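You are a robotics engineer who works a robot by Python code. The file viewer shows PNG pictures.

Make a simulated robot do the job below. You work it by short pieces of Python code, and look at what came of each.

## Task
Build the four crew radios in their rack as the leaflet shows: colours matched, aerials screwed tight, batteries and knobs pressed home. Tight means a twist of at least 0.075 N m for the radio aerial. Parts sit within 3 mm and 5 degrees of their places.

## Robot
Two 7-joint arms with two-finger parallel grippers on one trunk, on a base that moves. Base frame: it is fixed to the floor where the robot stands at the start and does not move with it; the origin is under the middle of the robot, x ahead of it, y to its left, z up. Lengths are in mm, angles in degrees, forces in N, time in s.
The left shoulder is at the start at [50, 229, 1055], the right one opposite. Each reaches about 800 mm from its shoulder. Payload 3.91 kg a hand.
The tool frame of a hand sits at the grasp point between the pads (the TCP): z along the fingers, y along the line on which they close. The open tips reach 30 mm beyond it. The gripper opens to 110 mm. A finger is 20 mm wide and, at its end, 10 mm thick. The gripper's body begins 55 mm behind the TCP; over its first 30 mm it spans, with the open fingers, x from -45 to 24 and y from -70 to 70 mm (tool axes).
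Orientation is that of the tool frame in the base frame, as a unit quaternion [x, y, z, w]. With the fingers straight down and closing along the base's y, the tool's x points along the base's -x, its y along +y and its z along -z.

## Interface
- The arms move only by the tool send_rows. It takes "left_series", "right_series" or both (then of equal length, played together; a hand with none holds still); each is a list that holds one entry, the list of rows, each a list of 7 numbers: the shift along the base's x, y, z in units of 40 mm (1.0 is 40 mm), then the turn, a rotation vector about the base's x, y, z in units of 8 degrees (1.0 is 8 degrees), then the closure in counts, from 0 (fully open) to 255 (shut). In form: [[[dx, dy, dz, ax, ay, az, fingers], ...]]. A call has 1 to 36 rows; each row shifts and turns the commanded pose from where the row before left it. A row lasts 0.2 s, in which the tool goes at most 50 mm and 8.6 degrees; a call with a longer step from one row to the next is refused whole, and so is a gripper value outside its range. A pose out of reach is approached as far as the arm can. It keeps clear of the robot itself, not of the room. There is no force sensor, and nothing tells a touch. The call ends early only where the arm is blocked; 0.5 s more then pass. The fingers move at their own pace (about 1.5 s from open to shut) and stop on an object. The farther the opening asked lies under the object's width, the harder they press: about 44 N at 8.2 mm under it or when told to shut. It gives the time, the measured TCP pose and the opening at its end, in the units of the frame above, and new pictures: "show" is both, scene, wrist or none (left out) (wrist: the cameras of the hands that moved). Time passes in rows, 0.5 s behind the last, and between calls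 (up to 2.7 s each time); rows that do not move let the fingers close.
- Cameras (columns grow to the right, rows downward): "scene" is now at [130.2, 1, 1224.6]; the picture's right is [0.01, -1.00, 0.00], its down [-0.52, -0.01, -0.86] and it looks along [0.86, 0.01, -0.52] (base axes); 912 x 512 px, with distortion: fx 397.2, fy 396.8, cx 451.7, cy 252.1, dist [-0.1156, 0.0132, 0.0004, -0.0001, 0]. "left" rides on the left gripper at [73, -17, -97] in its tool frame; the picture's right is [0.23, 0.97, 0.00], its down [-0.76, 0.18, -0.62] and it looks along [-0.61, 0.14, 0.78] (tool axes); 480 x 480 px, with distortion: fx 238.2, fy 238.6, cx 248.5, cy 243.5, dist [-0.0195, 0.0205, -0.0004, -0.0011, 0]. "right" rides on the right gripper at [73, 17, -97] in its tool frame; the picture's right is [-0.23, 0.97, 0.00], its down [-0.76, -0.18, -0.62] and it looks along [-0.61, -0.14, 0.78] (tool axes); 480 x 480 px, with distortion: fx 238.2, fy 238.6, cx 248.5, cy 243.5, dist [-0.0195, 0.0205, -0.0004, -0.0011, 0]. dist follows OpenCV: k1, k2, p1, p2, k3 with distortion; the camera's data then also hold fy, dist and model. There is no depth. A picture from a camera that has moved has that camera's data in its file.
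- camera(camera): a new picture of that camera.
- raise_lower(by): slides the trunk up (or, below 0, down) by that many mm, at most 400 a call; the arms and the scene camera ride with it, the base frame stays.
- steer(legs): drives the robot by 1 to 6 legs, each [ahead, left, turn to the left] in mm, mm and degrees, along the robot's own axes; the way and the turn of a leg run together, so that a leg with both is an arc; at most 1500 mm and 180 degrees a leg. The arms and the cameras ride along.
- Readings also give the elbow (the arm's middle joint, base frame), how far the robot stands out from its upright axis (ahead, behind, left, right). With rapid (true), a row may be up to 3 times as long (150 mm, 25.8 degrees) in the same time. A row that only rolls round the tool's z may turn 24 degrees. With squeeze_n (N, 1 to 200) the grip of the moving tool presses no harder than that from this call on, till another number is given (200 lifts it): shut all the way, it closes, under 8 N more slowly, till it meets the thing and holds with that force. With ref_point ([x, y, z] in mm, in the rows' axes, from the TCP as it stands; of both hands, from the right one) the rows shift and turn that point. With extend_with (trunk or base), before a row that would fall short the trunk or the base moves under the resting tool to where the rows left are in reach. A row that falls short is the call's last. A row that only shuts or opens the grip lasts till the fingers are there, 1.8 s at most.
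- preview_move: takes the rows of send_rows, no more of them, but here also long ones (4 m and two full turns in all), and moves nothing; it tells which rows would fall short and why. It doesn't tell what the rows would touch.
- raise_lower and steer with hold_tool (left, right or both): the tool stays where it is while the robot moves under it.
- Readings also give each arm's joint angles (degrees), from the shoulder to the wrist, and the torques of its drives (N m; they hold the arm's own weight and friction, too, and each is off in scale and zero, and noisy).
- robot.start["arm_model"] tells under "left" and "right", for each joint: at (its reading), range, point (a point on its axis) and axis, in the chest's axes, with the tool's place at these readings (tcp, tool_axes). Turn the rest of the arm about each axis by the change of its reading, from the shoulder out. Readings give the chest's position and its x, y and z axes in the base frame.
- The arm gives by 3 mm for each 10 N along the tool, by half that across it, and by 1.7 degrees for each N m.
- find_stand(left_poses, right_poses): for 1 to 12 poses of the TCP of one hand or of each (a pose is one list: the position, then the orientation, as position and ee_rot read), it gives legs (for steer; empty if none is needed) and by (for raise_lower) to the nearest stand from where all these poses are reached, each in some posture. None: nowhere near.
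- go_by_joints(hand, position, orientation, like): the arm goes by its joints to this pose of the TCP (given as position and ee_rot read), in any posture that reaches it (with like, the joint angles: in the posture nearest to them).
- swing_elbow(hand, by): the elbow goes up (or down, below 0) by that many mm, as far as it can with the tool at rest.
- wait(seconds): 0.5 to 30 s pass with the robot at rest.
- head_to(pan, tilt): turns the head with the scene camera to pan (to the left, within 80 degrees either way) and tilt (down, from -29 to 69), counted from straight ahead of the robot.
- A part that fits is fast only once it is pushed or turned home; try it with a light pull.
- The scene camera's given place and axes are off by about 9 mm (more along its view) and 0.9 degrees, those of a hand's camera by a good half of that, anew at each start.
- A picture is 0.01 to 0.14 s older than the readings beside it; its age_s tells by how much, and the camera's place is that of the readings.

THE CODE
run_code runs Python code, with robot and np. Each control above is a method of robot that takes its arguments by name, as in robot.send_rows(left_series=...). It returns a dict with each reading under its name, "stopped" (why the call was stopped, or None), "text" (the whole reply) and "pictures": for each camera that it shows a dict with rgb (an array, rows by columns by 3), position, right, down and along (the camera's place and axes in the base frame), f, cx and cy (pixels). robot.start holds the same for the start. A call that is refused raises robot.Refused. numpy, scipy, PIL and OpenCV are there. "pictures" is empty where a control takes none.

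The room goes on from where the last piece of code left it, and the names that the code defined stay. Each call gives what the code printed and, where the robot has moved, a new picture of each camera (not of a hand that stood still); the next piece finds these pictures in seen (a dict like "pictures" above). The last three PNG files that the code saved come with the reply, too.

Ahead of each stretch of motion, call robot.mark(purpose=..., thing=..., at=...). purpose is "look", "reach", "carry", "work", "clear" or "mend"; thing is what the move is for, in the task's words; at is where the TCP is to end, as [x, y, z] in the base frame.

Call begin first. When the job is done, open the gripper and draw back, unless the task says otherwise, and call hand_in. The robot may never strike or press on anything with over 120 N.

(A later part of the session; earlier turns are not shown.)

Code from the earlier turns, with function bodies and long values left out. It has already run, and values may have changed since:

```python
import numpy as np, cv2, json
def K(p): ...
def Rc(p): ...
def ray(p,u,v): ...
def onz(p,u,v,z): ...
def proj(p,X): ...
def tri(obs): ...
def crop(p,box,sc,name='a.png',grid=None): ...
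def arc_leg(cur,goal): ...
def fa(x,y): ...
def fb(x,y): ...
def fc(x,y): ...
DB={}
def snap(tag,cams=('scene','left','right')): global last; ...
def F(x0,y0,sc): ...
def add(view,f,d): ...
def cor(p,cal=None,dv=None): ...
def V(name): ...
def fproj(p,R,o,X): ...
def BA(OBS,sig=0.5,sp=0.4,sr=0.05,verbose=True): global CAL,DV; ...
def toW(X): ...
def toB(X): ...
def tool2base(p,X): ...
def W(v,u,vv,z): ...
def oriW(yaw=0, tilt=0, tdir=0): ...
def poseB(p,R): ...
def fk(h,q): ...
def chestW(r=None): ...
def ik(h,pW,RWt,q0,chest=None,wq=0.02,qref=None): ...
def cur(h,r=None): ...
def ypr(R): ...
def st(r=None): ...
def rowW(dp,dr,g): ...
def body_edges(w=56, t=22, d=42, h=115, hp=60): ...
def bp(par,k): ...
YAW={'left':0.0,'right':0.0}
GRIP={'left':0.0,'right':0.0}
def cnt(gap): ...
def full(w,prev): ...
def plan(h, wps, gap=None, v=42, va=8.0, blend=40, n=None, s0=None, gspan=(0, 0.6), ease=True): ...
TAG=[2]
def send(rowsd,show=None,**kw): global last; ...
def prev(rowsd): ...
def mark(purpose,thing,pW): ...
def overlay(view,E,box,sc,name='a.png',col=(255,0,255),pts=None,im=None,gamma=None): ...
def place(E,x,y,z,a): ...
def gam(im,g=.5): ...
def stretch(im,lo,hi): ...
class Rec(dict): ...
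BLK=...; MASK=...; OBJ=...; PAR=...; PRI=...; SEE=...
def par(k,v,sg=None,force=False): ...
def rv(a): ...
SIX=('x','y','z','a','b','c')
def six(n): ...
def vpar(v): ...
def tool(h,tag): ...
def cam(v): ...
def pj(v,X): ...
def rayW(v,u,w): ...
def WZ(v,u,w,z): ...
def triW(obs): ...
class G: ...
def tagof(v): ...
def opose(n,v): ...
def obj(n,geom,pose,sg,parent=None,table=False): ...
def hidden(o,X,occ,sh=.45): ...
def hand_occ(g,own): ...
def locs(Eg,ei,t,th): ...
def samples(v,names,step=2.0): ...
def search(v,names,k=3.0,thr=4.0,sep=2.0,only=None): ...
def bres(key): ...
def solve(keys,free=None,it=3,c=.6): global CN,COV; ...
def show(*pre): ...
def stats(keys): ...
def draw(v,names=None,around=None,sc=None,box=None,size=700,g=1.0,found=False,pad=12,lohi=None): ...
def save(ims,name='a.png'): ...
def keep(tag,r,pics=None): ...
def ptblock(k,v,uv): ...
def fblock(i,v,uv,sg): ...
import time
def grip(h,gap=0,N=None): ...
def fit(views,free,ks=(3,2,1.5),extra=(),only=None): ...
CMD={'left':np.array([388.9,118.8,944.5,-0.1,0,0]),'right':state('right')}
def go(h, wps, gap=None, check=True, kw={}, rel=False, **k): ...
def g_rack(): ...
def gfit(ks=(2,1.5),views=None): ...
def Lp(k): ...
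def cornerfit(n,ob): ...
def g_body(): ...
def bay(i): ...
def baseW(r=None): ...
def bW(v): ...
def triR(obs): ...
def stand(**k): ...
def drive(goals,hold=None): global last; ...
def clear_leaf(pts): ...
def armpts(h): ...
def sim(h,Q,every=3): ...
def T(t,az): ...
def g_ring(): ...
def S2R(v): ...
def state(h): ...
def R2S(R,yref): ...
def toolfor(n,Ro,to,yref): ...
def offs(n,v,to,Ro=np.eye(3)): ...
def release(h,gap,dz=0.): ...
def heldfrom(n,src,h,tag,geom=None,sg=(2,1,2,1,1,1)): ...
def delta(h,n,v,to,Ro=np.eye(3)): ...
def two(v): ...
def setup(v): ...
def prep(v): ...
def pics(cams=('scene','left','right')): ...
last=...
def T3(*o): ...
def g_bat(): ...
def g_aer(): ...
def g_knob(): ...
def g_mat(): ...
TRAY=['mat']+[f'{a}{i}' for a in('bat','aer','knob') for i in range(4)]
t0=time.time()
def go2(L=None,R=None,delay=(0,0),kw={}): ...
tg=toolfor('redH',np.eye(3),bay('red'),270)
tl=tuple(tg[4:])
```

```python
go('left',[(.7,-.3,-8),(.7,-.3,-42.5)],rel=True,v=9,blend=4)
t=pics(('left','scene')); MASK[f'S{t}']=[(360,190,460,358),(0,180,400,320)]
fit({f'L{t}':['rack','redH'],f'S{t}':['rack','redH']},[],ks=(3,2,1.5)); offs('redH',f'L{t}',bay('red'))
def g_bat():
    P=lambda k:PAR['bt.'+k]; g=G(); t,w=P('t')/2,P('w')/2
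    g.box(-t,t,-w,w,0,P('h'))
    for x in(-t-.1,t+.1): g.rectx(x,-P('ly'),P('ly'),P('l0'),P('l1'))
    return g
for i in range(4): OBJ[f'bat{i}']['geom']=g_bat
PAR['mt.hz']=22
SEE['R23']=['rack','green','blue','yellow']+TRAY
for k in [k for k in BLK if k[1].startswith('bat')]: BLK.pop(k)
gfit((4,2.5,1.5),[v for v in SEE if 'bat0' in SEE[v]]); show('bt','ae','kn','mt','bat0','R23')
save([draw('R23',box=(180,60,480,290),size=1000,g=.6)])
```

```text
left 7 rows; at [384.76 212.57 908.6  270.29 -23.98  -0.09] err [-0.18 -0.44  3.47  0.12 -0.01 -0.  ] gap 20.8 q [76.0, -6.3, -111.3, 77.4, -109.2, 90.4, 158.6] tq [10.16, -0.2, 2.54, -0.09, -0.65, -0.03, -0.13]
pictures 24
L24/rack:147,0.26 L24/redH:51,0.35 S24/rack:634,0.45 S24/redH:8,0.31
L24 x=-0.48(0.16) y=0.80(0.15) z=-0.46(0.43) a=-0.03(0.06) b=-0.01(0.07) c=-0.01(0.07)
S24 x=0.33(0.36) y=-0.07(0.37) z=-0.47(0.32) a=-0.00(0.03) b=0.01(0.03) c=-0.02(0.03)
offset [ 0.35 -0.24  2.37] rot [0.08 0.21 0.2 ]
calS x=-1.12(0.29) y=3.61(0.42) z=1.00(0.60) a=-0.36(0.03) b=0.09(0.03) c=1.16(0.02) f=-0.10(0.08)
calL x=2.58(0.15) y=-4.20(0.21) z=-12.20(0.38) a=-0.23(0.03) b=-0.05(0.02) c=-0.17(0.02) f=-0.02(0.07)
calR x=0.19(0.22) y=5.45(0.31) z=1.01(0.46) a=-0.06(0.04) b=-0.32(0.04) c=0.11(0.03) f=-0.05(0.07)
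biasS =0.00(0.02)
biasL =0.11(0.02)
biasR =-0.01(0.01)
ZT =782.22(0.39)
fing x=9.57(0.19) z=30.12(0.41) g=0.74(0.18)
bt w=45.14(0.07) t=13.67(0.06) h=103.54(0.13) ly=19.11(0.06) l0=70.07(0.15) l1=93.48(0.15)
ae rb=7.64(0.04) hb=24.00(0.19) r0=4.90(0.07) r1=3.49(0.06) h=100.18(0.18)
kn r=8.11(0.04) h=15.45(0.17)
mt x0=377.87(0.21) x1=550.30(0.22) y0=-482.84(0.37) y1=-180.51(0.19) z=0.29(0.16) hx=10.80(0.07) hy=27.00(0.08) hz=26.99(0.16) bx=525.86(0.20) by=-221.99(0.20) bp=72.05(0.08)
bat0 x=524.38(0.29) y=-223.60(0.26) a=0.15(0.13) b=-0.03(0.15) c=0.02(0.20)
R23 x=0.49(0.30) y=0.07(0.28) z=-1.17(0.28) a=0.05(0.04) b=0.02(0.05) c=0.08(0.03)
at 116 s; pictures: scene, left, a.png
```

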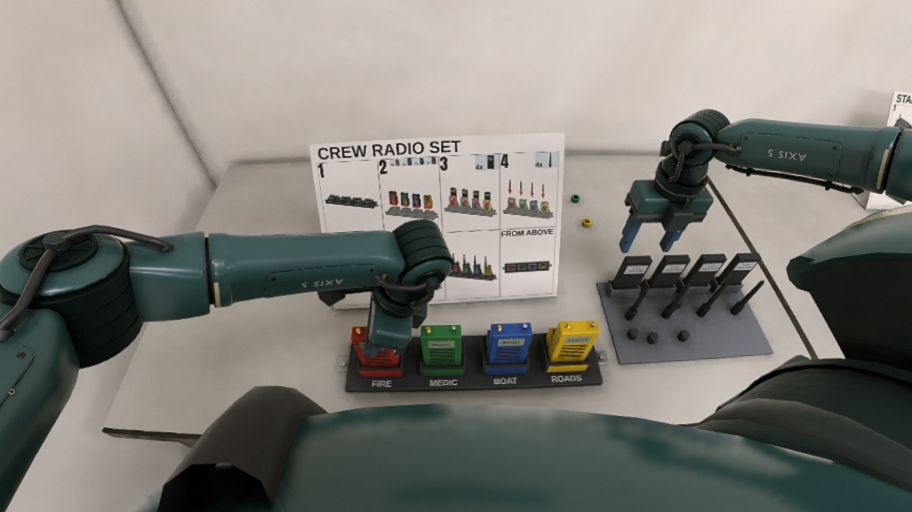

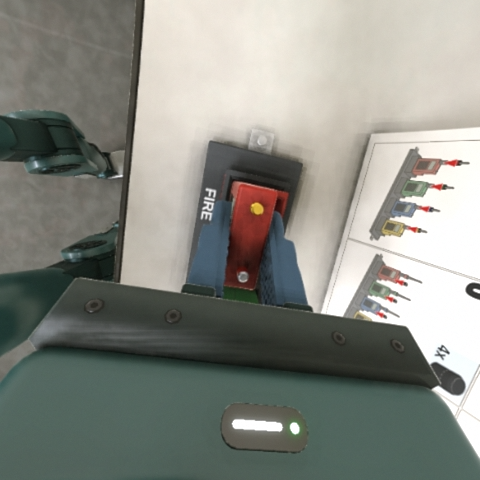

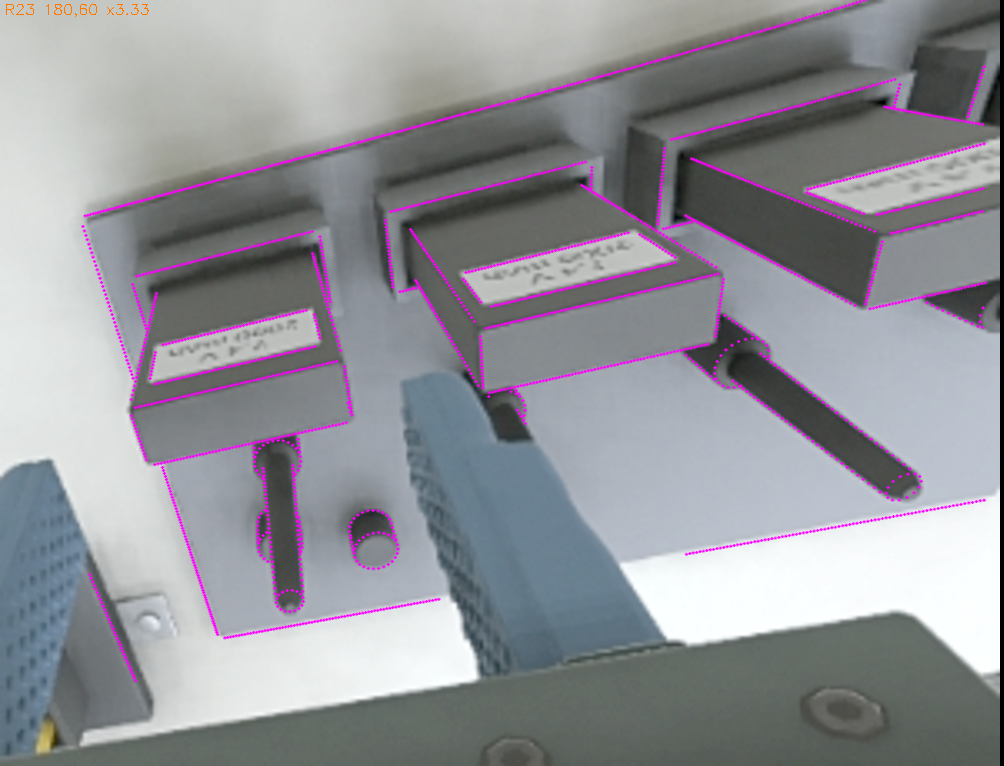

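```python
mark('clear','red radio body',[400,400,1000]); release('left',36)
b0=six('bat0'); BZ=897
mark('reach','battery for the yellow radio',[b0[0]+3,b0[1],BZ])
go2(L=dict(wps=[(384.8,205,1000,270,-22,0),(400,400,1010,270,22,0)],blend=45,v=35),
    R=dict(wps=[(b0[0]+3.5,b0[1],BZ,-180,0,0)],gap=56,v=12))
grip('right',0,44); t=pics()
obj('red',g_body,[*bay('red'),0,0,0],[.7,.7,1.5,.4,.4,.7]); RAD=['red','green','blue','yellow']
fit({f'L{t}':['rack']+RAD,f'S{t}':['rack']+RAD},RAD,ks=(3,2,1.5),extra=('R22','S22','R23','L12','L13','L16','L18','L7','L8','L9'))
```

```text
left 10 rows; at [ 398.46  399.52 1012.    270.11   21.94    0.13] err [-1.54 -0.48  2.    0.11 -0.06  0.13] gap 35.5 q [75.6, 40.1, -85.3, 87.5, -80.4, 75.9, 112.3]
right 7 rows; at [ 527.5  -221.51  895.8  -180.04    0.04   -0.11] err [-0.38  2.08 -1.2  -0.04  0.04 -0.11] gap 56.0 q [68.9, 79.0, -101.3, 91.5, -95.5, 58.2, 36.2]
right gap 44.9 [ 527.57 -221.59  895.9  -180.04    0.04   -0.11]
pictures 25
L25/rack:149,0.31 L25/red:23,0.20 L25/green:9,0.34 L25/blue:2,0.42 S25/rack:568,0.39 S25/red:56,0.34 S25/green:57,0.39 S25/blue:56,0.28 S25/yellow:66,0.32
red x=384.17(0.32) y=218.21(0.31) z=795.48(0.29) a=0.05(0.21) b=0.25(0.17) c=0.24(0.33)
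green x=383.84(0.14) y=118.97(0.11) z=795.90(0.06) a=0.11(0.07) b=0.20(0.08) c=-0.35(0.09)
blue x=383.56(0.14) y=18.16(0.18) z=796.31(0.10) a=0.05(0.12) b=0.42(0.08) c=0.16(0.10)
yellow x=383.71(0.30) y=-81.00(0.29) z=796.38(0.49) a=-0.33(0.19) b=0.37(0.18) c=-0.04(0.25)
L25 x=-0.36(0.27) y=0.65(0.41) z=0.08(0.41) a=0.01(0.06) b=0.00(0.06) c=-0.00(0.05)
S25 x=0.03(0.33) y=0.08(0.35) z=-0.18(0.28) a=-0.02(0.03) b=-0.01(0.03) c=-0.02(0.03)
at 120 s; pictures: scene, right, left
```

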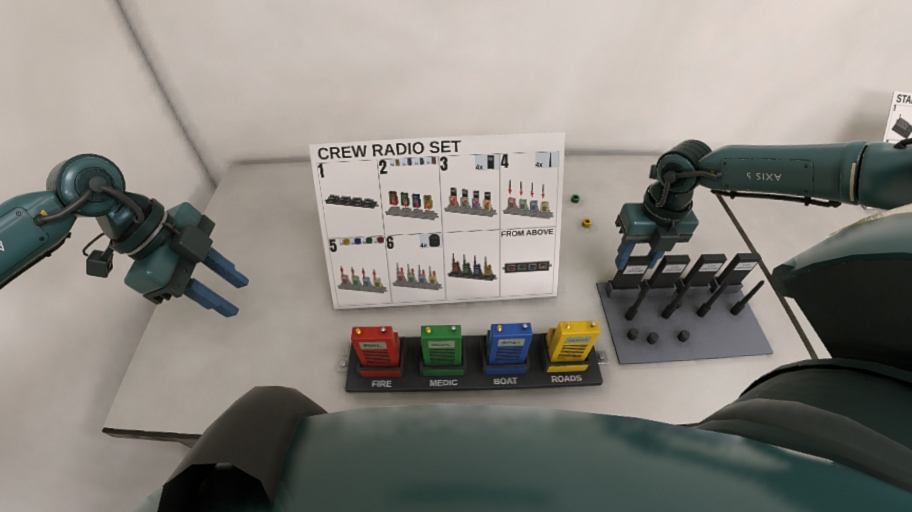

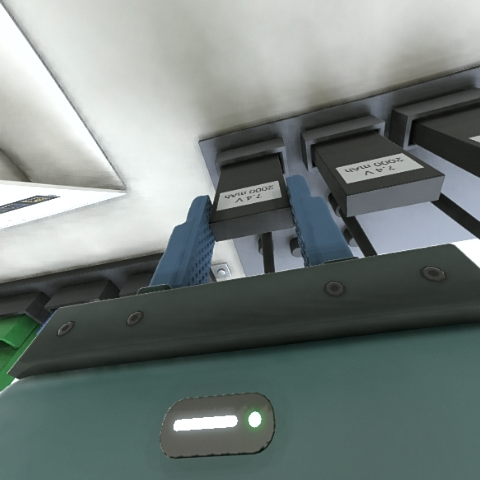

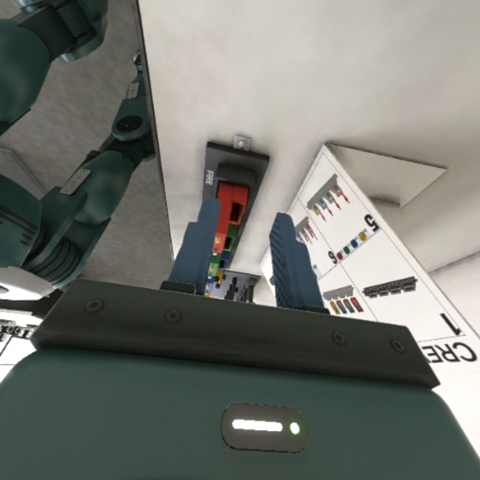

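```python
def rpose(n):
    d=six(n); return rv([0,0,d[5]]),d[:3]
def pocket(n,z=0):
    R,t_=opose(n,'S4'); return R@[(PAR['bd.p0']+PAR['bd.p1'])/2,0,PAR['bd.hp']+z]+t_
fit({f'R{t}':TRAY+['rack']},['bat0'],ks=(4,3,2))
heldfrom('batH0','bat0','right',t,sg=(2,1,2,.7,1.5,.7)); PAR['batH0.y']=0; PAR['batH0.a']=0; PRI['batH0.y']=(0,.7); PRI['batH0.a']=(0,.5)
TRAY.remove('bat0')
tg=toolfor('batH0',np.eye(3),pocket('yellow',7),-180); print(six('batH0'),tg)
mark('carry','battery for the yellow radio',tg-[0,0,60,0,0,0])
c_=CMD['right']
go('right',[(c_[0],c_[1],1012,-180,0,0),(tg[0]+22,tg[1]-15,1012,*tg[3:]),tuple(tg+[2,0,12,0,0,0]),tuple(tg)],blend=[55,25,8],v=30)
t=pics()
```

```text
R25/mat:337,0.38 R25/bat0:172,0.36 R25/bat1:266,0.48 R25/bat2:67,0.17 R25/aer0:6,0.17 R25/aer1:8,0.28 R25/aer2:20,0.39 R25/knob0:12,0.24 R25/knob1:13,0.19 R25/rack:63,0.50
bat0 x=524.40(0.27) y=-223.02(0.19) a=-0.30(0.14) b=0.01(0.17) c=-0.20(0.26)
R25 x=0.08(0.07) y=-0.06(0.06) z=-0.32(0.08) a=0.08(0.03) b=-0.01(0.04) c=0.02(0.02)
[   3.48    0.   -112.46    0.     -0.05  179.81] [ 409.02  -80.64  973.09 -179.81   -0.05    0.  ]
right 13 rows; at [ 408.08  -83.06  972.2  -180.04    0.04   -0.11] err [-0.94 -2.42 -0.89 -0.23  0.09 -0.11] gap 44.9 q [73.4, 78.7, -97.7, 128.9, -108.1, 73.5, 74.7] tq [7.04, 2.01, 5.31, 0.96, 0.07, 0.0, -0.11]
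pictures 26
at 123 s; pictures: scene, right
```

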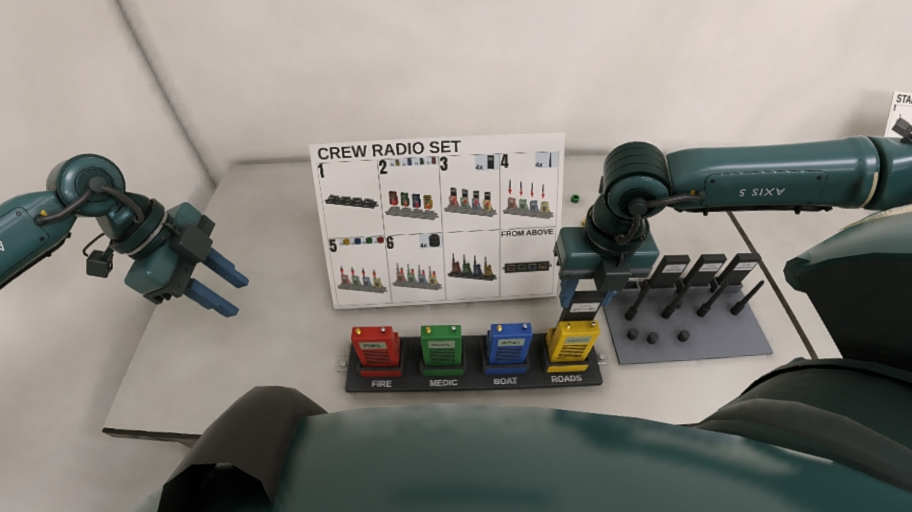

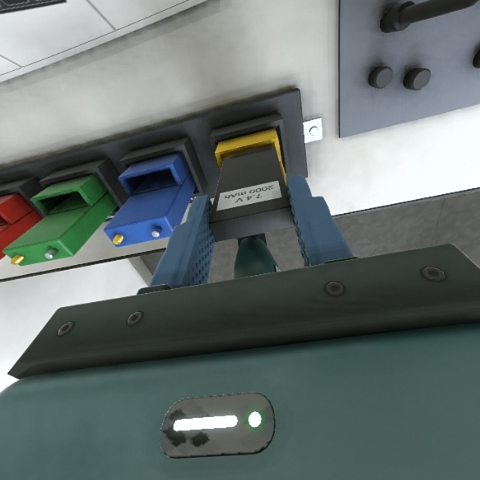

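```python
def cyc(t,views): return {c+str(t):n for c,n in views.items()}
fit(cyc(t,dict(R=['rack']+RAD+['batH0'],L=['rack']+RAD+['batH0'],S=['rack']+RAD+['batH0'])),['batH0','bt.h','bd.p0','bd.p1','bd.pw','bd.hp']+RAD,ks=(3,2,1.5),extra=('R22','S22','R23','L12','L13','L16','L18','L7','L8','L9','L10','L11','L25','S25','R25'))
offs('batH0',f'R{t}',pocket('yellow'))
save([draw(f'R{t}',box=(195,110,305,220),size=700,g=.7),gam(crop(DB[f'R{t}'],(195,110,305,220),700/110,None),.7)],'a.png')
save([gam(crop(DB[f'L{t}'],(200,230,260,310),8,None),.6),gam(crop(DB[f'R{t}'],(105,140,205,220),8,None),.6)],'b.png')
```

```text
R26/rack:426,0.45 R26/red:12,0.22 R26/green:170,0.21 R26/blue:147,0.31 R26/yellow:66,0.38 R26/batH0:206,0.56 L26/rack:142,0.28 L26/red:21,0.14 L26/green:9,0.35 L26/blue:3,0.47 L26/batH0:2,0.10 S26/rack:566,0.39 S26/red:55,0.35 S26/green:57,0.40 S26/blue:56,0.30 S26/yellow:59,0.21 S26/batH0:63,0.19
batH0 x=3.35(0.20) y=0.50(0.16) z=-112.57(0.19) a=0.12(0.12) b=0.02(0.13) c=179.84(0.24)
bt.h =103.67(0.04)
bd.p0 =13.65(0.06)
bd.p1 =29.05(0.05)
bd.pw =23.30(0.05)
bd.hp =57.32(0.06)
red x=384.05(0.17) y=218.19(0.24) z=795.51(0.16) a=0.02(0.17) b=0.32(0.11) c=0.09(0.17)
green x=383.83(0.11) y=118.97(0.10) z=795.87(0.06) a=0.12(0.06) b=0.21(0.06) c=-0.37(0.07)
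blue x=383.74(0.12) y=18.14(0.16) z=796.24(0.08) a=0.02(0.10) b=0.34(0.07) c=0.02(0.09)
yellow x=383.96(0.23) y=-81.17(0.20) z=796.37(0.23) a=-0.37(0.15) b=0.27(0.16) c=-0.21(0.18)
R26 x=-0.03(0.13) y=0.60(0.11) z=-0.03(0.14) a=-0.10(0.04) b=-0.12(0.05) c=0.01(0.02)
L26 x=-0.40(0.24) y=0.67(0.40) z=0.17(0.41) a=0.01(0.06) b=0.01(0.06) c=0.02(0.05)
S26 x=-0.04(0.32) y=0.08(0.34) z=-0.10(0.25) a=-0.02(0.03) b=-0.00(0.03) c=-0.01(0.02)
offset [-0.43 -2.09  6.96] rot [-0.11 -0.11 -0.21]
at 123 s; pictures: a.png, b.png
```

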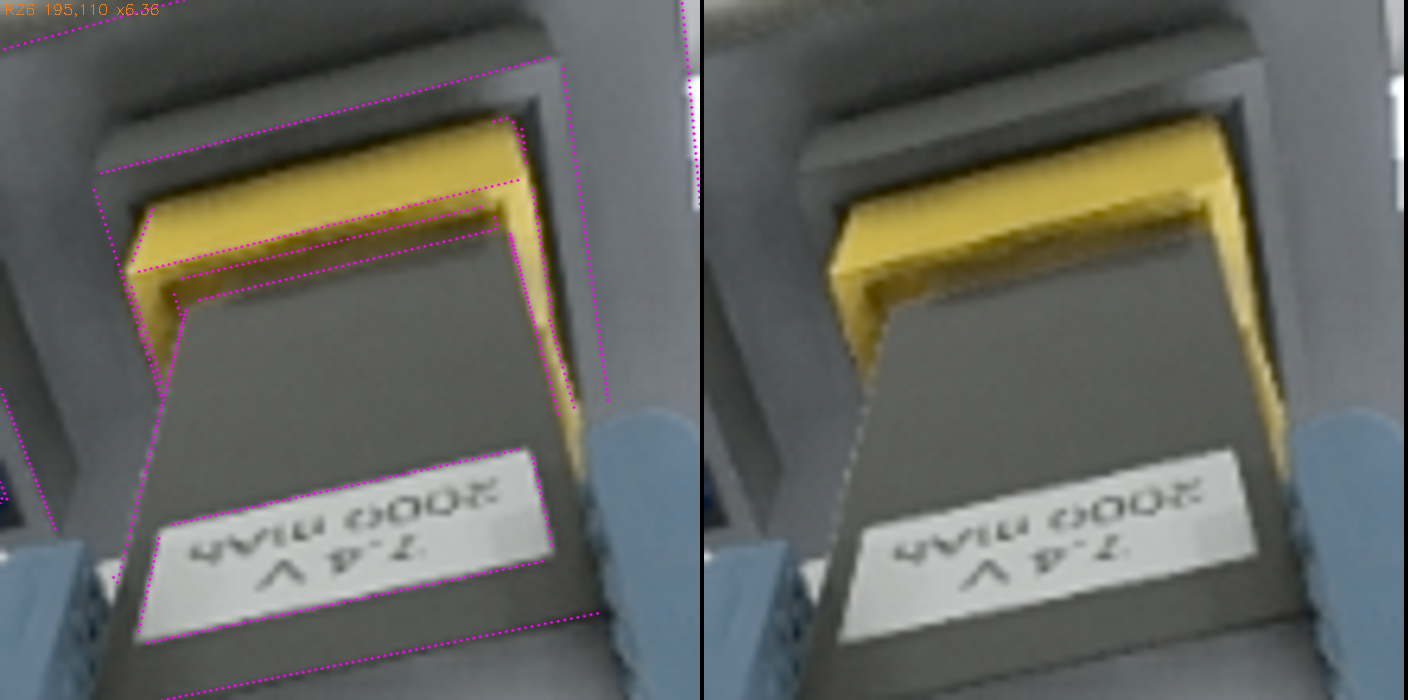

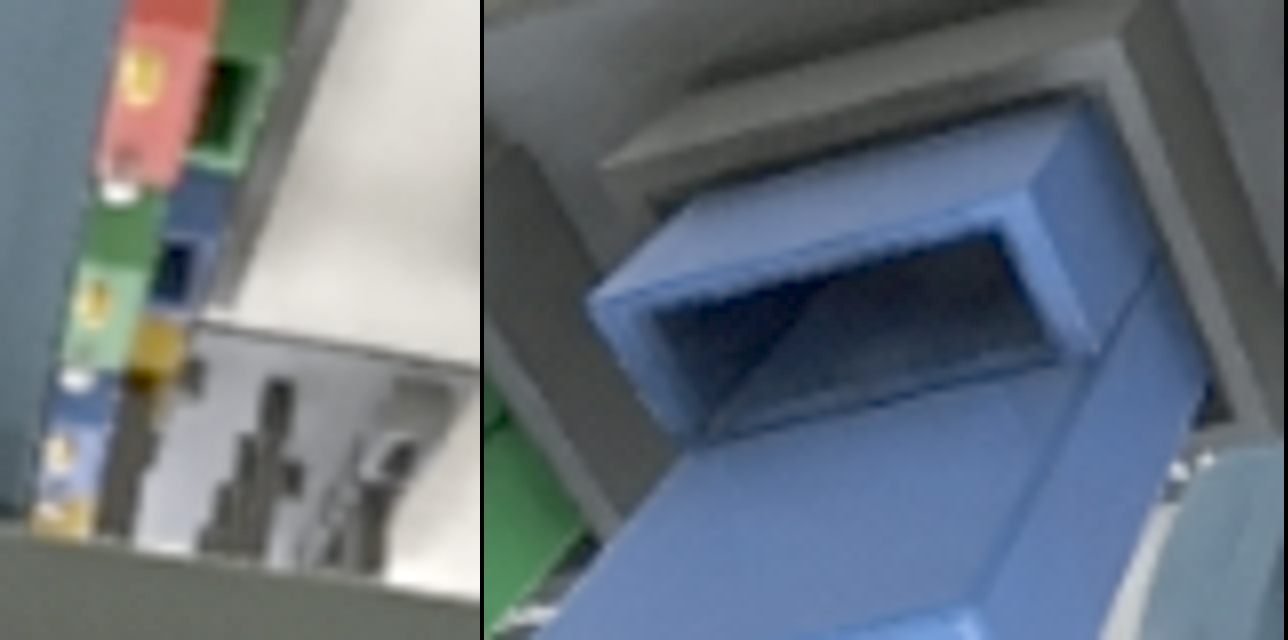

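```python
def zoff(n,rad,tag=None):
    # height of the held part's foot over the radio's foot, from the hand reading
    p_,R_=cur('right'); d=six(n); return p_+R_.as_matrix()@np.diag([-1.,1,-1])@d[:3]-six(rad)[:3]
go('right',[(0,1.3,-3),(0,1.3,-48)],rel=True,v=9,blend=1.5); print(zoff('batH0','yellow'))
if (state('right')-CMD['right'])[2]<2.5:
    mark('work','battery of the yellow radio',CMD['right']-[0,0,13,0,0,0])
    go('right',[(0,0,-20)],rel=True,v=5); print(zoff('batH0','yellow'))
t=pics()
```

```text
right 8 rows; at [ 407.08  -79.06  928.4  -180.04   -0.06    0.47] err [-1.93  0.27  3.31 -0.23 -0.01  0.47] gap 44.9 q [67.8, 74.5, -100.1, 124.3, -114.1, 68.5, 76.8] tq [5.38, 0.55, 3.61, 1.21, 0.06, -0.93, -0.04]
[19.9   0.7  19.46]
pictures 27
at 125 s; pictures: scene, right
```

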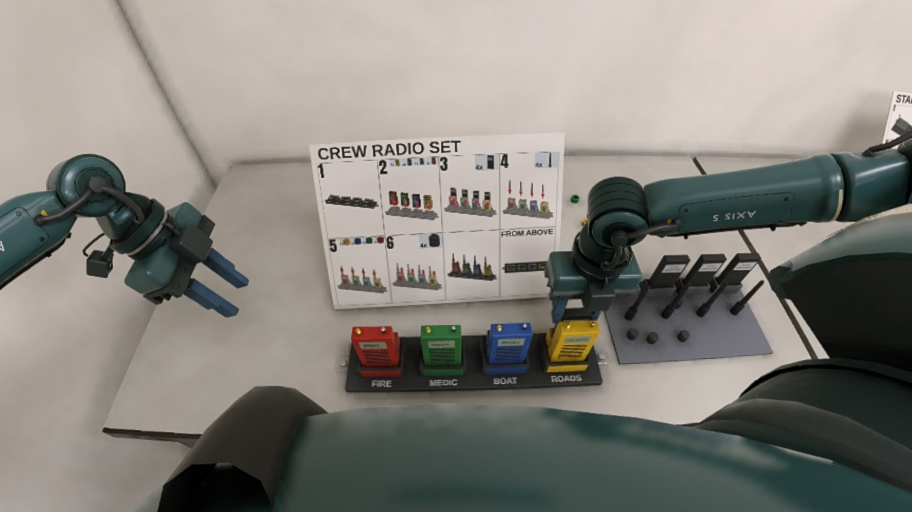

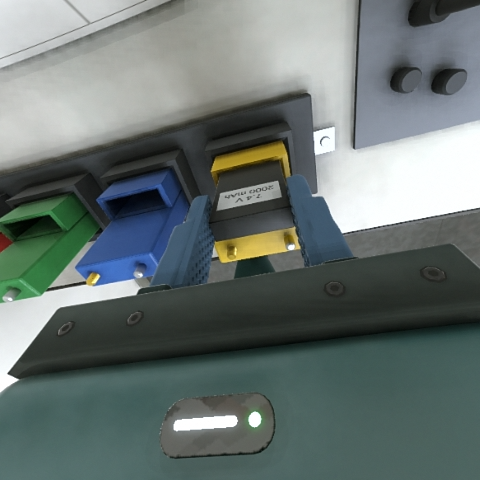

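```python
def bz(n,rad):
    t=pics(('right',)); v=f'R{t}'; SEE.pop(v,None)
    n2=n+'_%d'%t; obj(n2,OBJ[n]['geom'],six(n),(1,.5,4,.5,1.5,.5),parent='right')
    import io,contextlib
    with contextlib.redirect_stdout(io.StringIO()): fit({v:['rack']+RAD+[x for x in INS if x!=n]+[n2]},[n2],ks=(4,2.5,1.5))
    R,t_=opose(n2,v); o_=t_-six(rad)[:3]; print('seen: foot over radio foot',o_,'slip in hand',six(n2)-six(n)); return o_
INS=[]
bz('batH0','yellow')
mark('work','battery of the yellow radio',CMD['right']-[0,0,6,0,0,0])
go('right',[(-.5,-.5,-10)],rel=True,v=4); print(zoff('batH0','yellow')); bz('batH0','yellow')
```

```text
pictures 28
seen: foot over radio foot [20.29 -0.32 20.33] slip in hand [ 0.78  0.56  0.78  0.3  -0.74  0.35]
right 5 rows; at [ 407.2   -79.77  918.6  -180.04   -0.3     0.13] err [-1.32  0.06  3.51 -0.23 -0.25  0.13] gap 44.9 q [66.7, 74.2, -100.6, 123.6, -115.5, 67.0, 77.1] tq [4.51, 1.23, 3.03, 1.01, 0.17, -0.64, -0.03]
[20.48  0.65  9.64]
pictures 29
seen: foot over radio foot [20.35  0.48 11.02] slip in hand [ 0.7  -0.3   0.73 -0.23 -0.66  0.19]
at 126 s; pictures: scene, right
```

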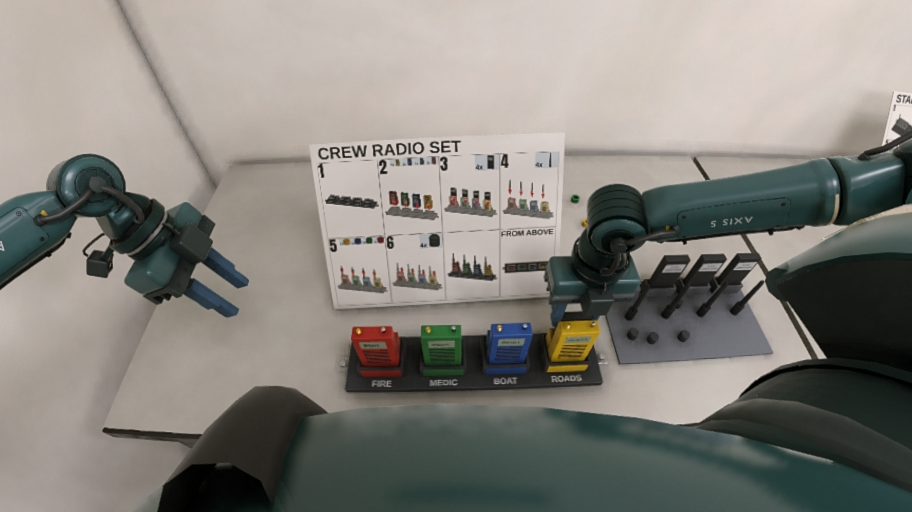

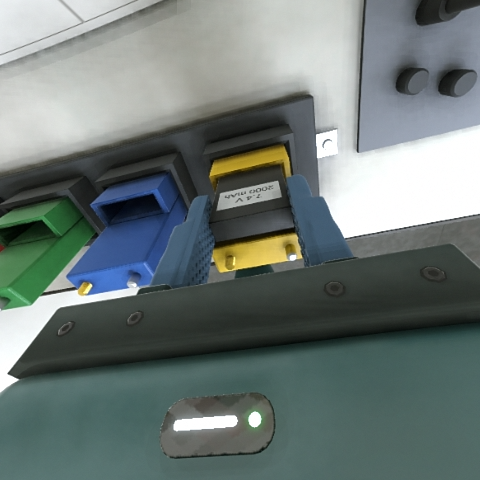

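```python
go('right',[(-.5,0,-14)],rel=True,v=4); print(zoff('batH0','yellow')); bz('batH0','yellow')
```

```text
right 6 rows; at [ 407.08  -79.06  910.4  -180.14   -0.55    0.15] err [-0.93  0.77  9.31 -0.33 -0.5   0.15] gap 44.9 q [65.6, 73.5, -100.7, 122.6, -116.4, 66.1, 77.3] tq [0.75, -0.11, -0.35, 0.33, 0.38, -1.3, -0.05]
[20.86  1.33  1.43]
pictures 30
seen: foot over radio foot [20.43  0.5   4.21] slip in hand [ 0.7  -0.37  0.74 -0.28 -0.68  0.13]
at 127 s; pictures: scene, right
```

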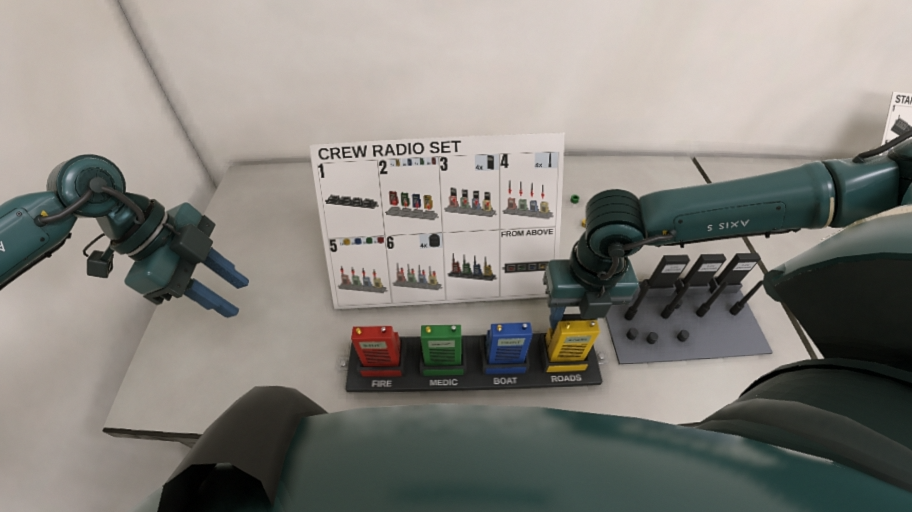

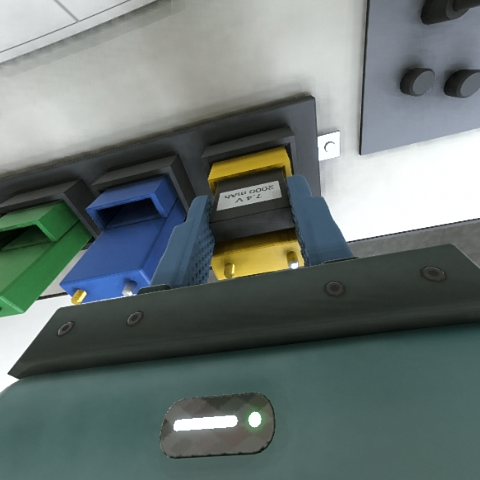

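```python
go('right',[(0,0,-5)],rel=True,v=3); print(zoff('batH0','yellow')); bz('batH0','yellow')
```

```text
right 4 rows; at [ 407.44  -79.    910.2  -180.04   -0.19    0.17] err [-0.58  0.83 14.11 -0.23 -0.14  0.17] gap 44.9 q [65.6, 73.4, -100.6, 122.3, -116.0, 66.1, 76.9] tq [-1.02, -1.35, -2.24, -1.15, 0.03, -1.81, -0.05]
[20.51  1.34  1.25]
pictures 31
seen: foot over radio foot [20.39  0.51  4.23] slip in hand [ 0.7  -0.38  0.77 -0.28 -0.69  0.12]
at 129 s; pictures: scene
```

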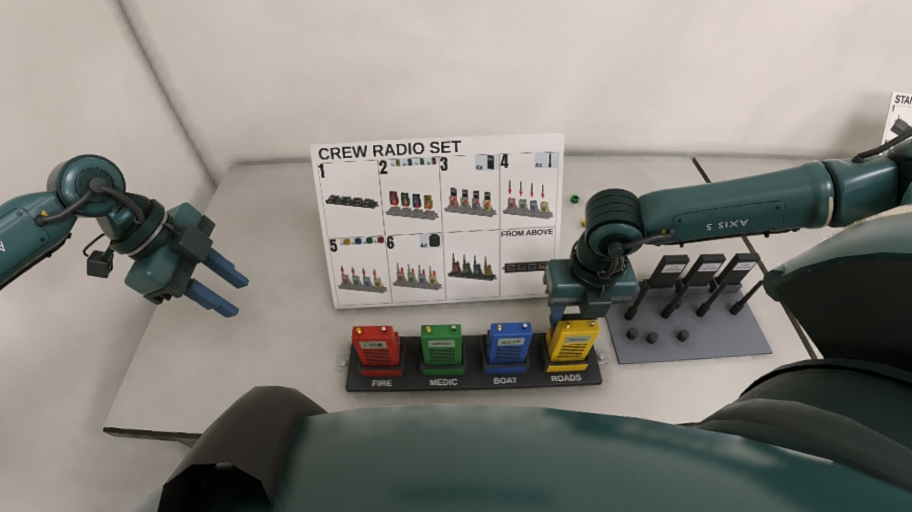

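```python
go('right',[(0,0,14+4)],rel=True,v=7); print(zoff('batH0','yellow'))
t=pics(('right',)); v=f'R{t}'
obj('tmpR',g_body,six('yellow'),[1,1,4,.5,.5,.7]); obj('batT',g_bat,six('batH0_31'),(1,.5,4,.5,1.5,.5),parent='right')
fit({v:['rack','green','blue','tmpR','batT']},['tmpR','batT'],ks=(4,2.5,1.5)); print(six('tmpR')-six('yellow'),opose('batT',v)[1]-six('tmpR')[:3])
save([draw(v,box=(195,120,315,290),size=500,g=.7)]); SEE.pop(v); [BLK.pop(k) for k in list(BLK) if k[0]==v];
```

```text
right 5 rows; at [ 406.77  -80.04  913.7  -180.04   -0.08    0.21] err [-1.25 -0.2  -0.39 -0.23 -0.04  0.21] gap 44.9 q [65.5, 73.8, -100.3, 123.2, -116.0, 66.7, 77.3] tq [8.41, 2.09, 6.0, 2.24, 0.26, -0.37, -0.1]
[19.63  0.22  4.75]
pictures 32
R32/rack:385,0.42 R32/green:117,0.33 R32/blue:161,0.71 R32/tmpR:63,0.67 R32/batT:158,0.27
tmpR x=383.67(0.37) y=-81.82(0.32) z=797.20(0.52) a=-0.15(0.32) b=0.68(0.39) c=1.53(0.36)
batT x=4.22(0.33) y=-0.11(0.32) z=-111.83(0.39) a=-0.31(0.22) b=-0.76(0.26) c=179.96(0.25)
R32 x=0.16(0.11) y=0.90(0.11) z=0.43(0.11) a=-0.04(0.04) b=0.07(0.06) c=-0.08(0.03)
[-0.29 -0.65  0.83  0.22  0.41  1.74] [19.22  1.21  5.06]
at 130 s; pictures: scene, a.png
```

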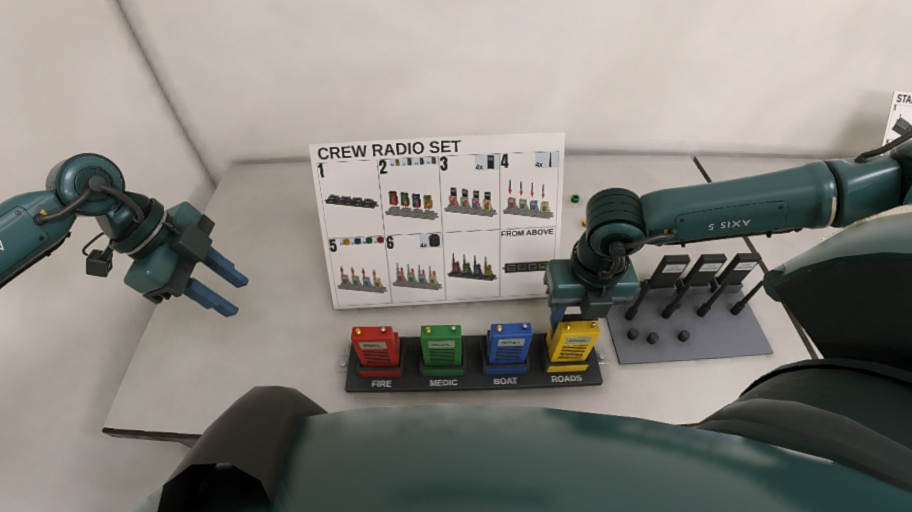

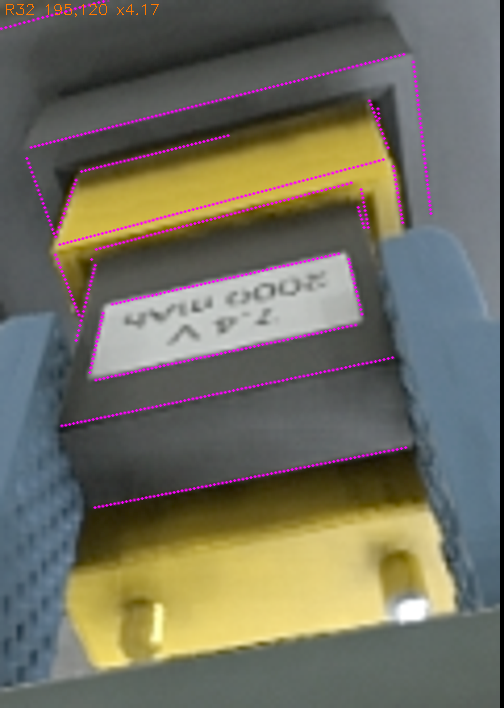

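```python
def shift(va,vb,box):
    a=cv2.cvtColor(DB[va]['rgb'],cv2.COLOR_RGB2GRAY).astype(np.float32); b=cv2.cvtColor(DB[vb]['rgb'],cv2.COLOR_RGB2GRAY).astype(np.float32)
    x0,y0,x1,y1=box; M=np.array([[1,0,x0],[0,1,y0]],np.float32)
    cc,M=cv2.findTransformECC(a[y0:y1,x0:x1],b,M,cv2.MOTION_TRANSLATION,(3,100,1e-5),None,3); return (M[:,2]-[x0,y0]).round(2),round(cc,3)
for nm,b in dict(stud=(222,255,242,279),shaft=(283,245,302,271),label=(222,182,280,208),pocket=(215,150,285,172),bluestud=(68,285,92,308),screw=(318,133,340,160)).items(): print(nm,shift('R31','R32',b),shift('R30','R31',b))
```

```text
stud (array([-0.5 ,  0.17]), 0.982) (array([0.19, 0.18]), 0.99)
shaft (array([-0.55,  0.37]), 0.98) (array([-0.07,  0.27]), 0.993)
label (array([-0.22,  0.06]), 0.997) (array([-0.15,  0.06]), 0.997)
pocket (array([-0.97,  0.37]), 0.99) (array([-0.2 ,  0.15]), 0.998)
bluestud (array([-0.67, -0.7 ]), 0.807) (array([0.38, 0.06]), 0.987)
screw (array([-0.25, -2.35]), 0.956) (array([ 0.23, -0.11]), 0.959)
at 130 s; pictures: none, as the robot has not moved
```

```python
import io,contextlib
def quiet(f,*a,**k):
    with contextlib.redirect_stdout(io.StringIO()): return f(*a,**k)
def g_batin():
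    return g_bat()
def fetch_bat(i,rad,done):
    go('right',[(0,0,-4.5)],rel=True,v=5)
    mark('clear',f'battery of the {done} radio',CMD['right']+[0,0,45,0,0,0]); release('right',57)
    obj('in_'+done,g_bat,[21,0,4,0,0,0],[.5,.5,2,.3,.3,.5],parent=done); INS.append('in_'+done)
    b=six(f'bat{i}'); G_=np.array([b[0]+3.3,b[1],BZ,-180,0,0]); c_=CMD['right']
    mark('reach',f'battery for the {rad} radio',G_)
    rows1,Q1=plan('right',[(c_[0],c_[1],965,-180,0,0),(G_[0],G_[1],965),(G_[0],G_[1],930)],s0=c_,blend=[22,25],v=34,gap=59)
    rows2,Q2=plan('right',[G_],s0=Q1[-1],v=11,ease=False)
    for r_ in rows2: r_[6]=rows1[-1][6]
    assert 'every row' in prev({'right':rows1+rows2})[0]
    send({'right':rows1+rows2}); CMD['right']=G_.copy(); e_=state('right')-G_; print('at battery, err',e_)
    assert np.abs(e_[:3]).max()<4.5
    grip('right',0,44); t=pics(('right','scene'))
    quiet(fit,{f'R{t}':TRAY+['rack']},[f'bat{i}'],ks=(4,3,2))
    n=f'batH{i}'; heldfrom(n,f'bat{i}','right',t,sg=(2,1,2,.7,1.5,.7)); PAR[n+'.y']=0; PAR[n+'.a']=0; PRI[n+'.y']=(0,.7); PRI[n+'.a']=(0,.5)
    TRAY.remove(f'bat{i}'); print(six(n))
def pocket(n,z=0):
    R,t_=opose(n,'S4'); return R@[21.0,0,PAR['bd.hp']+z]+t_
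def carry_bat(i,rad):
    n=f'batH{i}'; tg=toolfor(n,np.eye(3),pocket(rad,7),-180); c_=CMD['right']
    mark('carry',f'battery for the {rad} radio',tg-[0,0,60,0,0,0])
    go('right',[(c_[0],c_[1],1025,-180,0,0),(tg[0]+30,tg[1]-20,1030,*tg[3:]),tuple(tg+[3,0,22,0,0,0]),tuple(tg)],blend=[50,25,10],v=34)
    return tg
def look_bat(i,rad):
    n=f'batH{i}'; t=pics(('right','scene')); quiet(fit,cyc(t,dict(R=['rack']+RAD+INS+[n],S=['rack']+RAD+INS+[n])),[n],ks=(3,2,1.5)); stats([k for k in BLK if k[0]==f'R{t}'])
    o_,r_=offs(n,f'R{t}',pocket(rad)); p_,R_=tool('right',t)[1],None; print('true-cmd',p_-CMD['right'][:3])
    save([draw(f'R{t}',box=(195,110,305,220),size=500,g=.7)]); return o_
fetch_bat(1,'blue','yellow'); tg=carry_bat(1,'blue')
e0=state('right')-CMD['right']; last=robot.wait(seconds=1.0); print('after wait',state('right')-CMD['right'])
o_=look_bat(1,'blue')
```

```text
right 1 rows; at [ 407.05  -80.05  911.4  -180.04   -0.08    0.21] err [-0.97 -0.21  1.81 -0.23 -0.04  0.21] gap 44.9 q [65.3, 73.7, -100.3, 122.9, -116.0, 66.4, 77.1] tq [6.04, 2.38, 4.9, 1.5, 0.09, -0.65, -0.09]
at battery, err [-2.49  1.2   0.7  -0.04 -0.21 -0.08]
right gap 45.1 [ 525.2  -294.81  897.5  -180.04   -0.21   -0.08]
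pictures 33
[   2.76    0.   -112.7     0.     -0.39 -179.85]
right 17 rows; at [ 407.95   18.48  972.8  -180.04   -0.21   -0.08] err [ 0.84  0.36 -0.35  0.12  0.17 -0.08] gap 45.1 q [66.8, 58.5, -87.1, 124.3, -109.9, 82.9, 88.5] tq [9.09, 1.34, 5.76, 1.25, -0.07, 0.0, -0.04]
after wait [ 0.85  0.79 -0.65  0.12  0.17 -0.08]
pictures 34
R34/rack:521,0.60 R34/red:175,0.43 R34/green:146,0.69 R34/blue:72,0.79 R34/yellow:146,0.38 R34/in_yellow:175,0.80 R34/batH1:207,0.43
offset [0.98 0.2  7.89] rot [-0.05  0.18  0.09]
true-cmd [1.35 0.5  1.01]
at 140 s; pictures: scene, right, a.png
```

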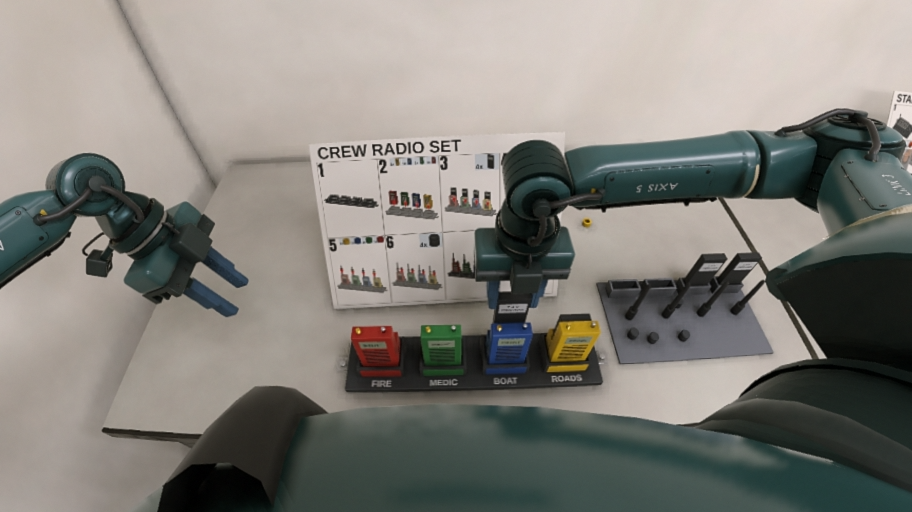

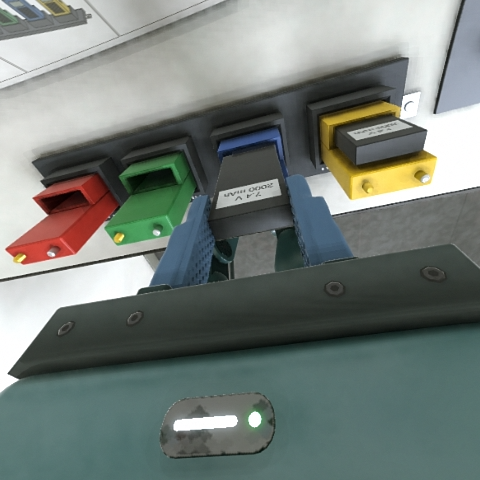

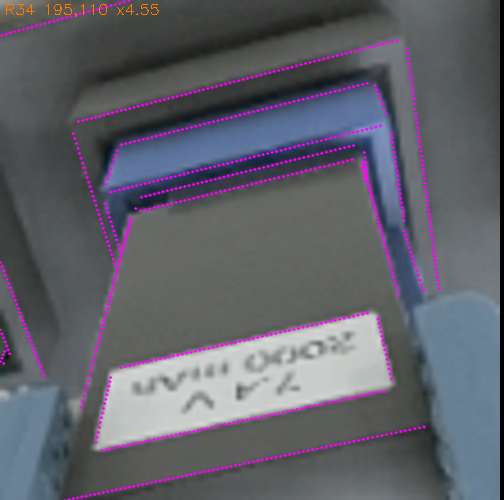

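```python
def touched(rad,upto):
    for k in list(BLK):
        if tagof(k[0])<upto and (k[1]==rad or OBJ.get(k[1],{}).get('parent')==rad): BLK.pop(k)
    for v in SEE:
        if tagof(v)<upto: SEE[v]=[x for x in SEE[v] if not(x==rad or OBJ[x].get('parent')==rad)]
    b=np.r_[bay(rad)[:2],796.1,0,0,0]
    for k,v_,s_ in zip(SIX,b,[.8,.8,.6,.25,.25,.8]): PRI[f'{rad}.{k}']=(v_,s_)
for v in('R28','R29','R30','R31'):
    SEE.pop(v,None); [BLK.pop(k) for k in list(BLK) if k[0]==v]
touched('yellow',34)
gfit((2.5,1.5),['R34','S34','R26','R25','R33']); stats([k for k in BLK if k[0]=='R34']); show('yellow','in_yellow','blue','batH1','R34','bd','bt')
o_,_=offs('batH1','R34',pocket('blue'))
```

```text
calS x=-1.24(0.26) y=3.40(0.38) z=1.22(0.57) a=-0.38(0.03) b=0.10(0.02) c=1.16(0.02) f=-0.11(0.08)
calL x=2.54(0.15) y=-4.08(0.19) z=-12.34(0.33) a=-0.22(0.02) b=-0.05(0.02) c=-0.17(0.02) f=-0.03(0.06)
calR x=0.25(0.17) y=5.70(0.25) z=1.09(0.35) a=-0.01(0.03) b=-0.34(0.03) c=0.12(0.03) f=-0.08(0.06)
biasS =0.07(0.01)
biasL =0.14(0.01)
biasR =0.02(0.01)
ZT =782.35(0.30)
fing x=9.55(0.18) z=29.97(0.38) g=0.73(0.18)
R34/rack:537,0.42 R34/red:177,0.29 R34/green:142,0.35 R34/blue:67,0.29 R34/yellow:145,0.21 R34/in_yellow:174,0.24 R34/batH1:209,0.29
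yellow x=382.93(0.20) y=-81.05(0.21) z=796.35(0.32) a=-0.23(0.11) b=0.18(0.10) c=-0.09(0.14)
in_yellow x=20.70(0.25) y=0.23(0.28) z=3.58(0.26) a=0.18(0.17) b=-0.20(0.16) c=-0.17(0.19)
blue x=383.63(0.16) y=18.19(0.16) z=796.24(0.30) a=0.06(0.08) b=0.40(0.07) c=0.04(0.08)
batH1 x=2.55(0.22) y=0.32(0.23) z=-112.23(0.37) a=0.03(0.14) b=-0.31(0.10) c=-179.82(0.23)
R34 x=0.05(0.22) y=-0.09(0.19) z=0.80(0.21) a=-0.05(0.04) b=0.02(0.05) c=-0.04(0.03)
bd w=57.93(0.06) t=21.29(0.04) d=42.09(0.05) h=115.97(0.13) hp=57.33(0.11) ay=17.67(0.05) ky=-17.57(0.06) ah=5.96(2.97) kh=8.32(2.98) ar=2.93(0.03) kr=2.35(0.03) pw=23.32(0.04) p0=13.68(0.06) p1=29.18(0.05) ly=19.02(0.03) l0=85.53(0.13) l1=106.29(0.14) r=2.52(0.10) rp=0.30 wp=58.02(0.05)
bt w=45.20(0.05) t=13.72(0.04) h=103.76(0.11) ly=19.09(0.03) l0=70.42(0.12) l1=93.10(0.12)
offset [0.48 0.23 8.6 ] rot [-0.03  0.08  0.09]
at 140 s; pictures: none, as the robot has not moved
```

```python
def multi(h,segs,gap=None,kw={}):
    # segs: list of (offset from the commanded pose, speed); played as one stroke
    rows=[]; s0=CMD[h].copy(); c0_=CMD[h].copy()
    for off,v_ in segs:
        rw,Q=plan(h,[c0_+np.r_[off,np.zeros(6-len(off))]],s0=s0,v=v_,ease=False); rows+=rw; s0=Q[-1]
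    ok=send({h:rows},**kw); CMD[h]=s0.copy(); e_=state(h)-s0; print(h,len(rows),'rows; at',state(h)[:4],'err',e_,'gap',last[h+'_finger_gap'],'tq',last[h+'_joint torques']); return e_
def press_bat(i,rad,o_):
    n=f'batH{i}'; cx,cy=-o_[0]*.7,-o_[1]*.7; trav=o_[2]+PAR['bd.hp']-3.8
    mark('work',f'battery of the {rad} radio',CMD['right']-[0,0,trav,0,0,0])
    e_=multi('right',[((cx,cy,-4),5),((cx,cy,-16),7),((cx,cy,-36),11)])
    if e_[2]>6: print('held up at the mouth'); return False
    multi('right',[((0,0,-(trav-36)),7),((0,0,-(trav-36)-11),4)]); f_=bz(n,rad); va=f'R{TAG[0]}'
    if f_[2]>5.3: print('not home'); return False
    multi('right',[((0,0,11+3.5),8)]); t=pics(('right',)); vb=f'R{t}'
    for nm,b in dict(stud=(222,255,242,279),pocket=(215,150,285,172),bayrim=(212,122,285,143)).items(): print(nm,shift(va,vb,b))
    SEE.pop(va,None); [BLK.pop(k) for k in list(BLK) if k[0]==va]
    return True
press_bat(1,'blue',o_)
```

```text
right 5 rows; at [ 405.62   18.49  937.4  -180.04] err [-1.16  0.53  0.25  0.12  0.17 -0.08] gap 45.1 tq [8.9, 2.7, 5.24, 2.11, -0.03, 0.0, -0.04]
right 7 rows; at [ 406.04   18.47  911.5  -180.04] err [-0.74  0.52 11.48  0.12  0.26  0.32] gap 45.1 tq [1.64, 0.36, 0.08, -2.03, -0.62, -1.18, -0.1]
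pictures 35
seen: foot over radio foot [20.56  0.26  3.85] slip in hand [ 0.18 -0.44  0.09 -0.28 -0.14 -0.03]
right 2 rows; at [ 407.     17.31  912.8  -180.14] err [ 0.21 -0.65 -1.72  0.01  0.07 -0.13] gap 45.1 tq [9.8, 2.61, 6.08, 2.56, 0.06, -0.04, -0.12]
pictures 36
stud (array([-0.09, -0.01]), 0.992)
pocket (array([-0.49, -0.06]), 0.996)
bayrim (array([-0.03, -0.34]), 0.995)
at 144 s; pictures: scene, right
```

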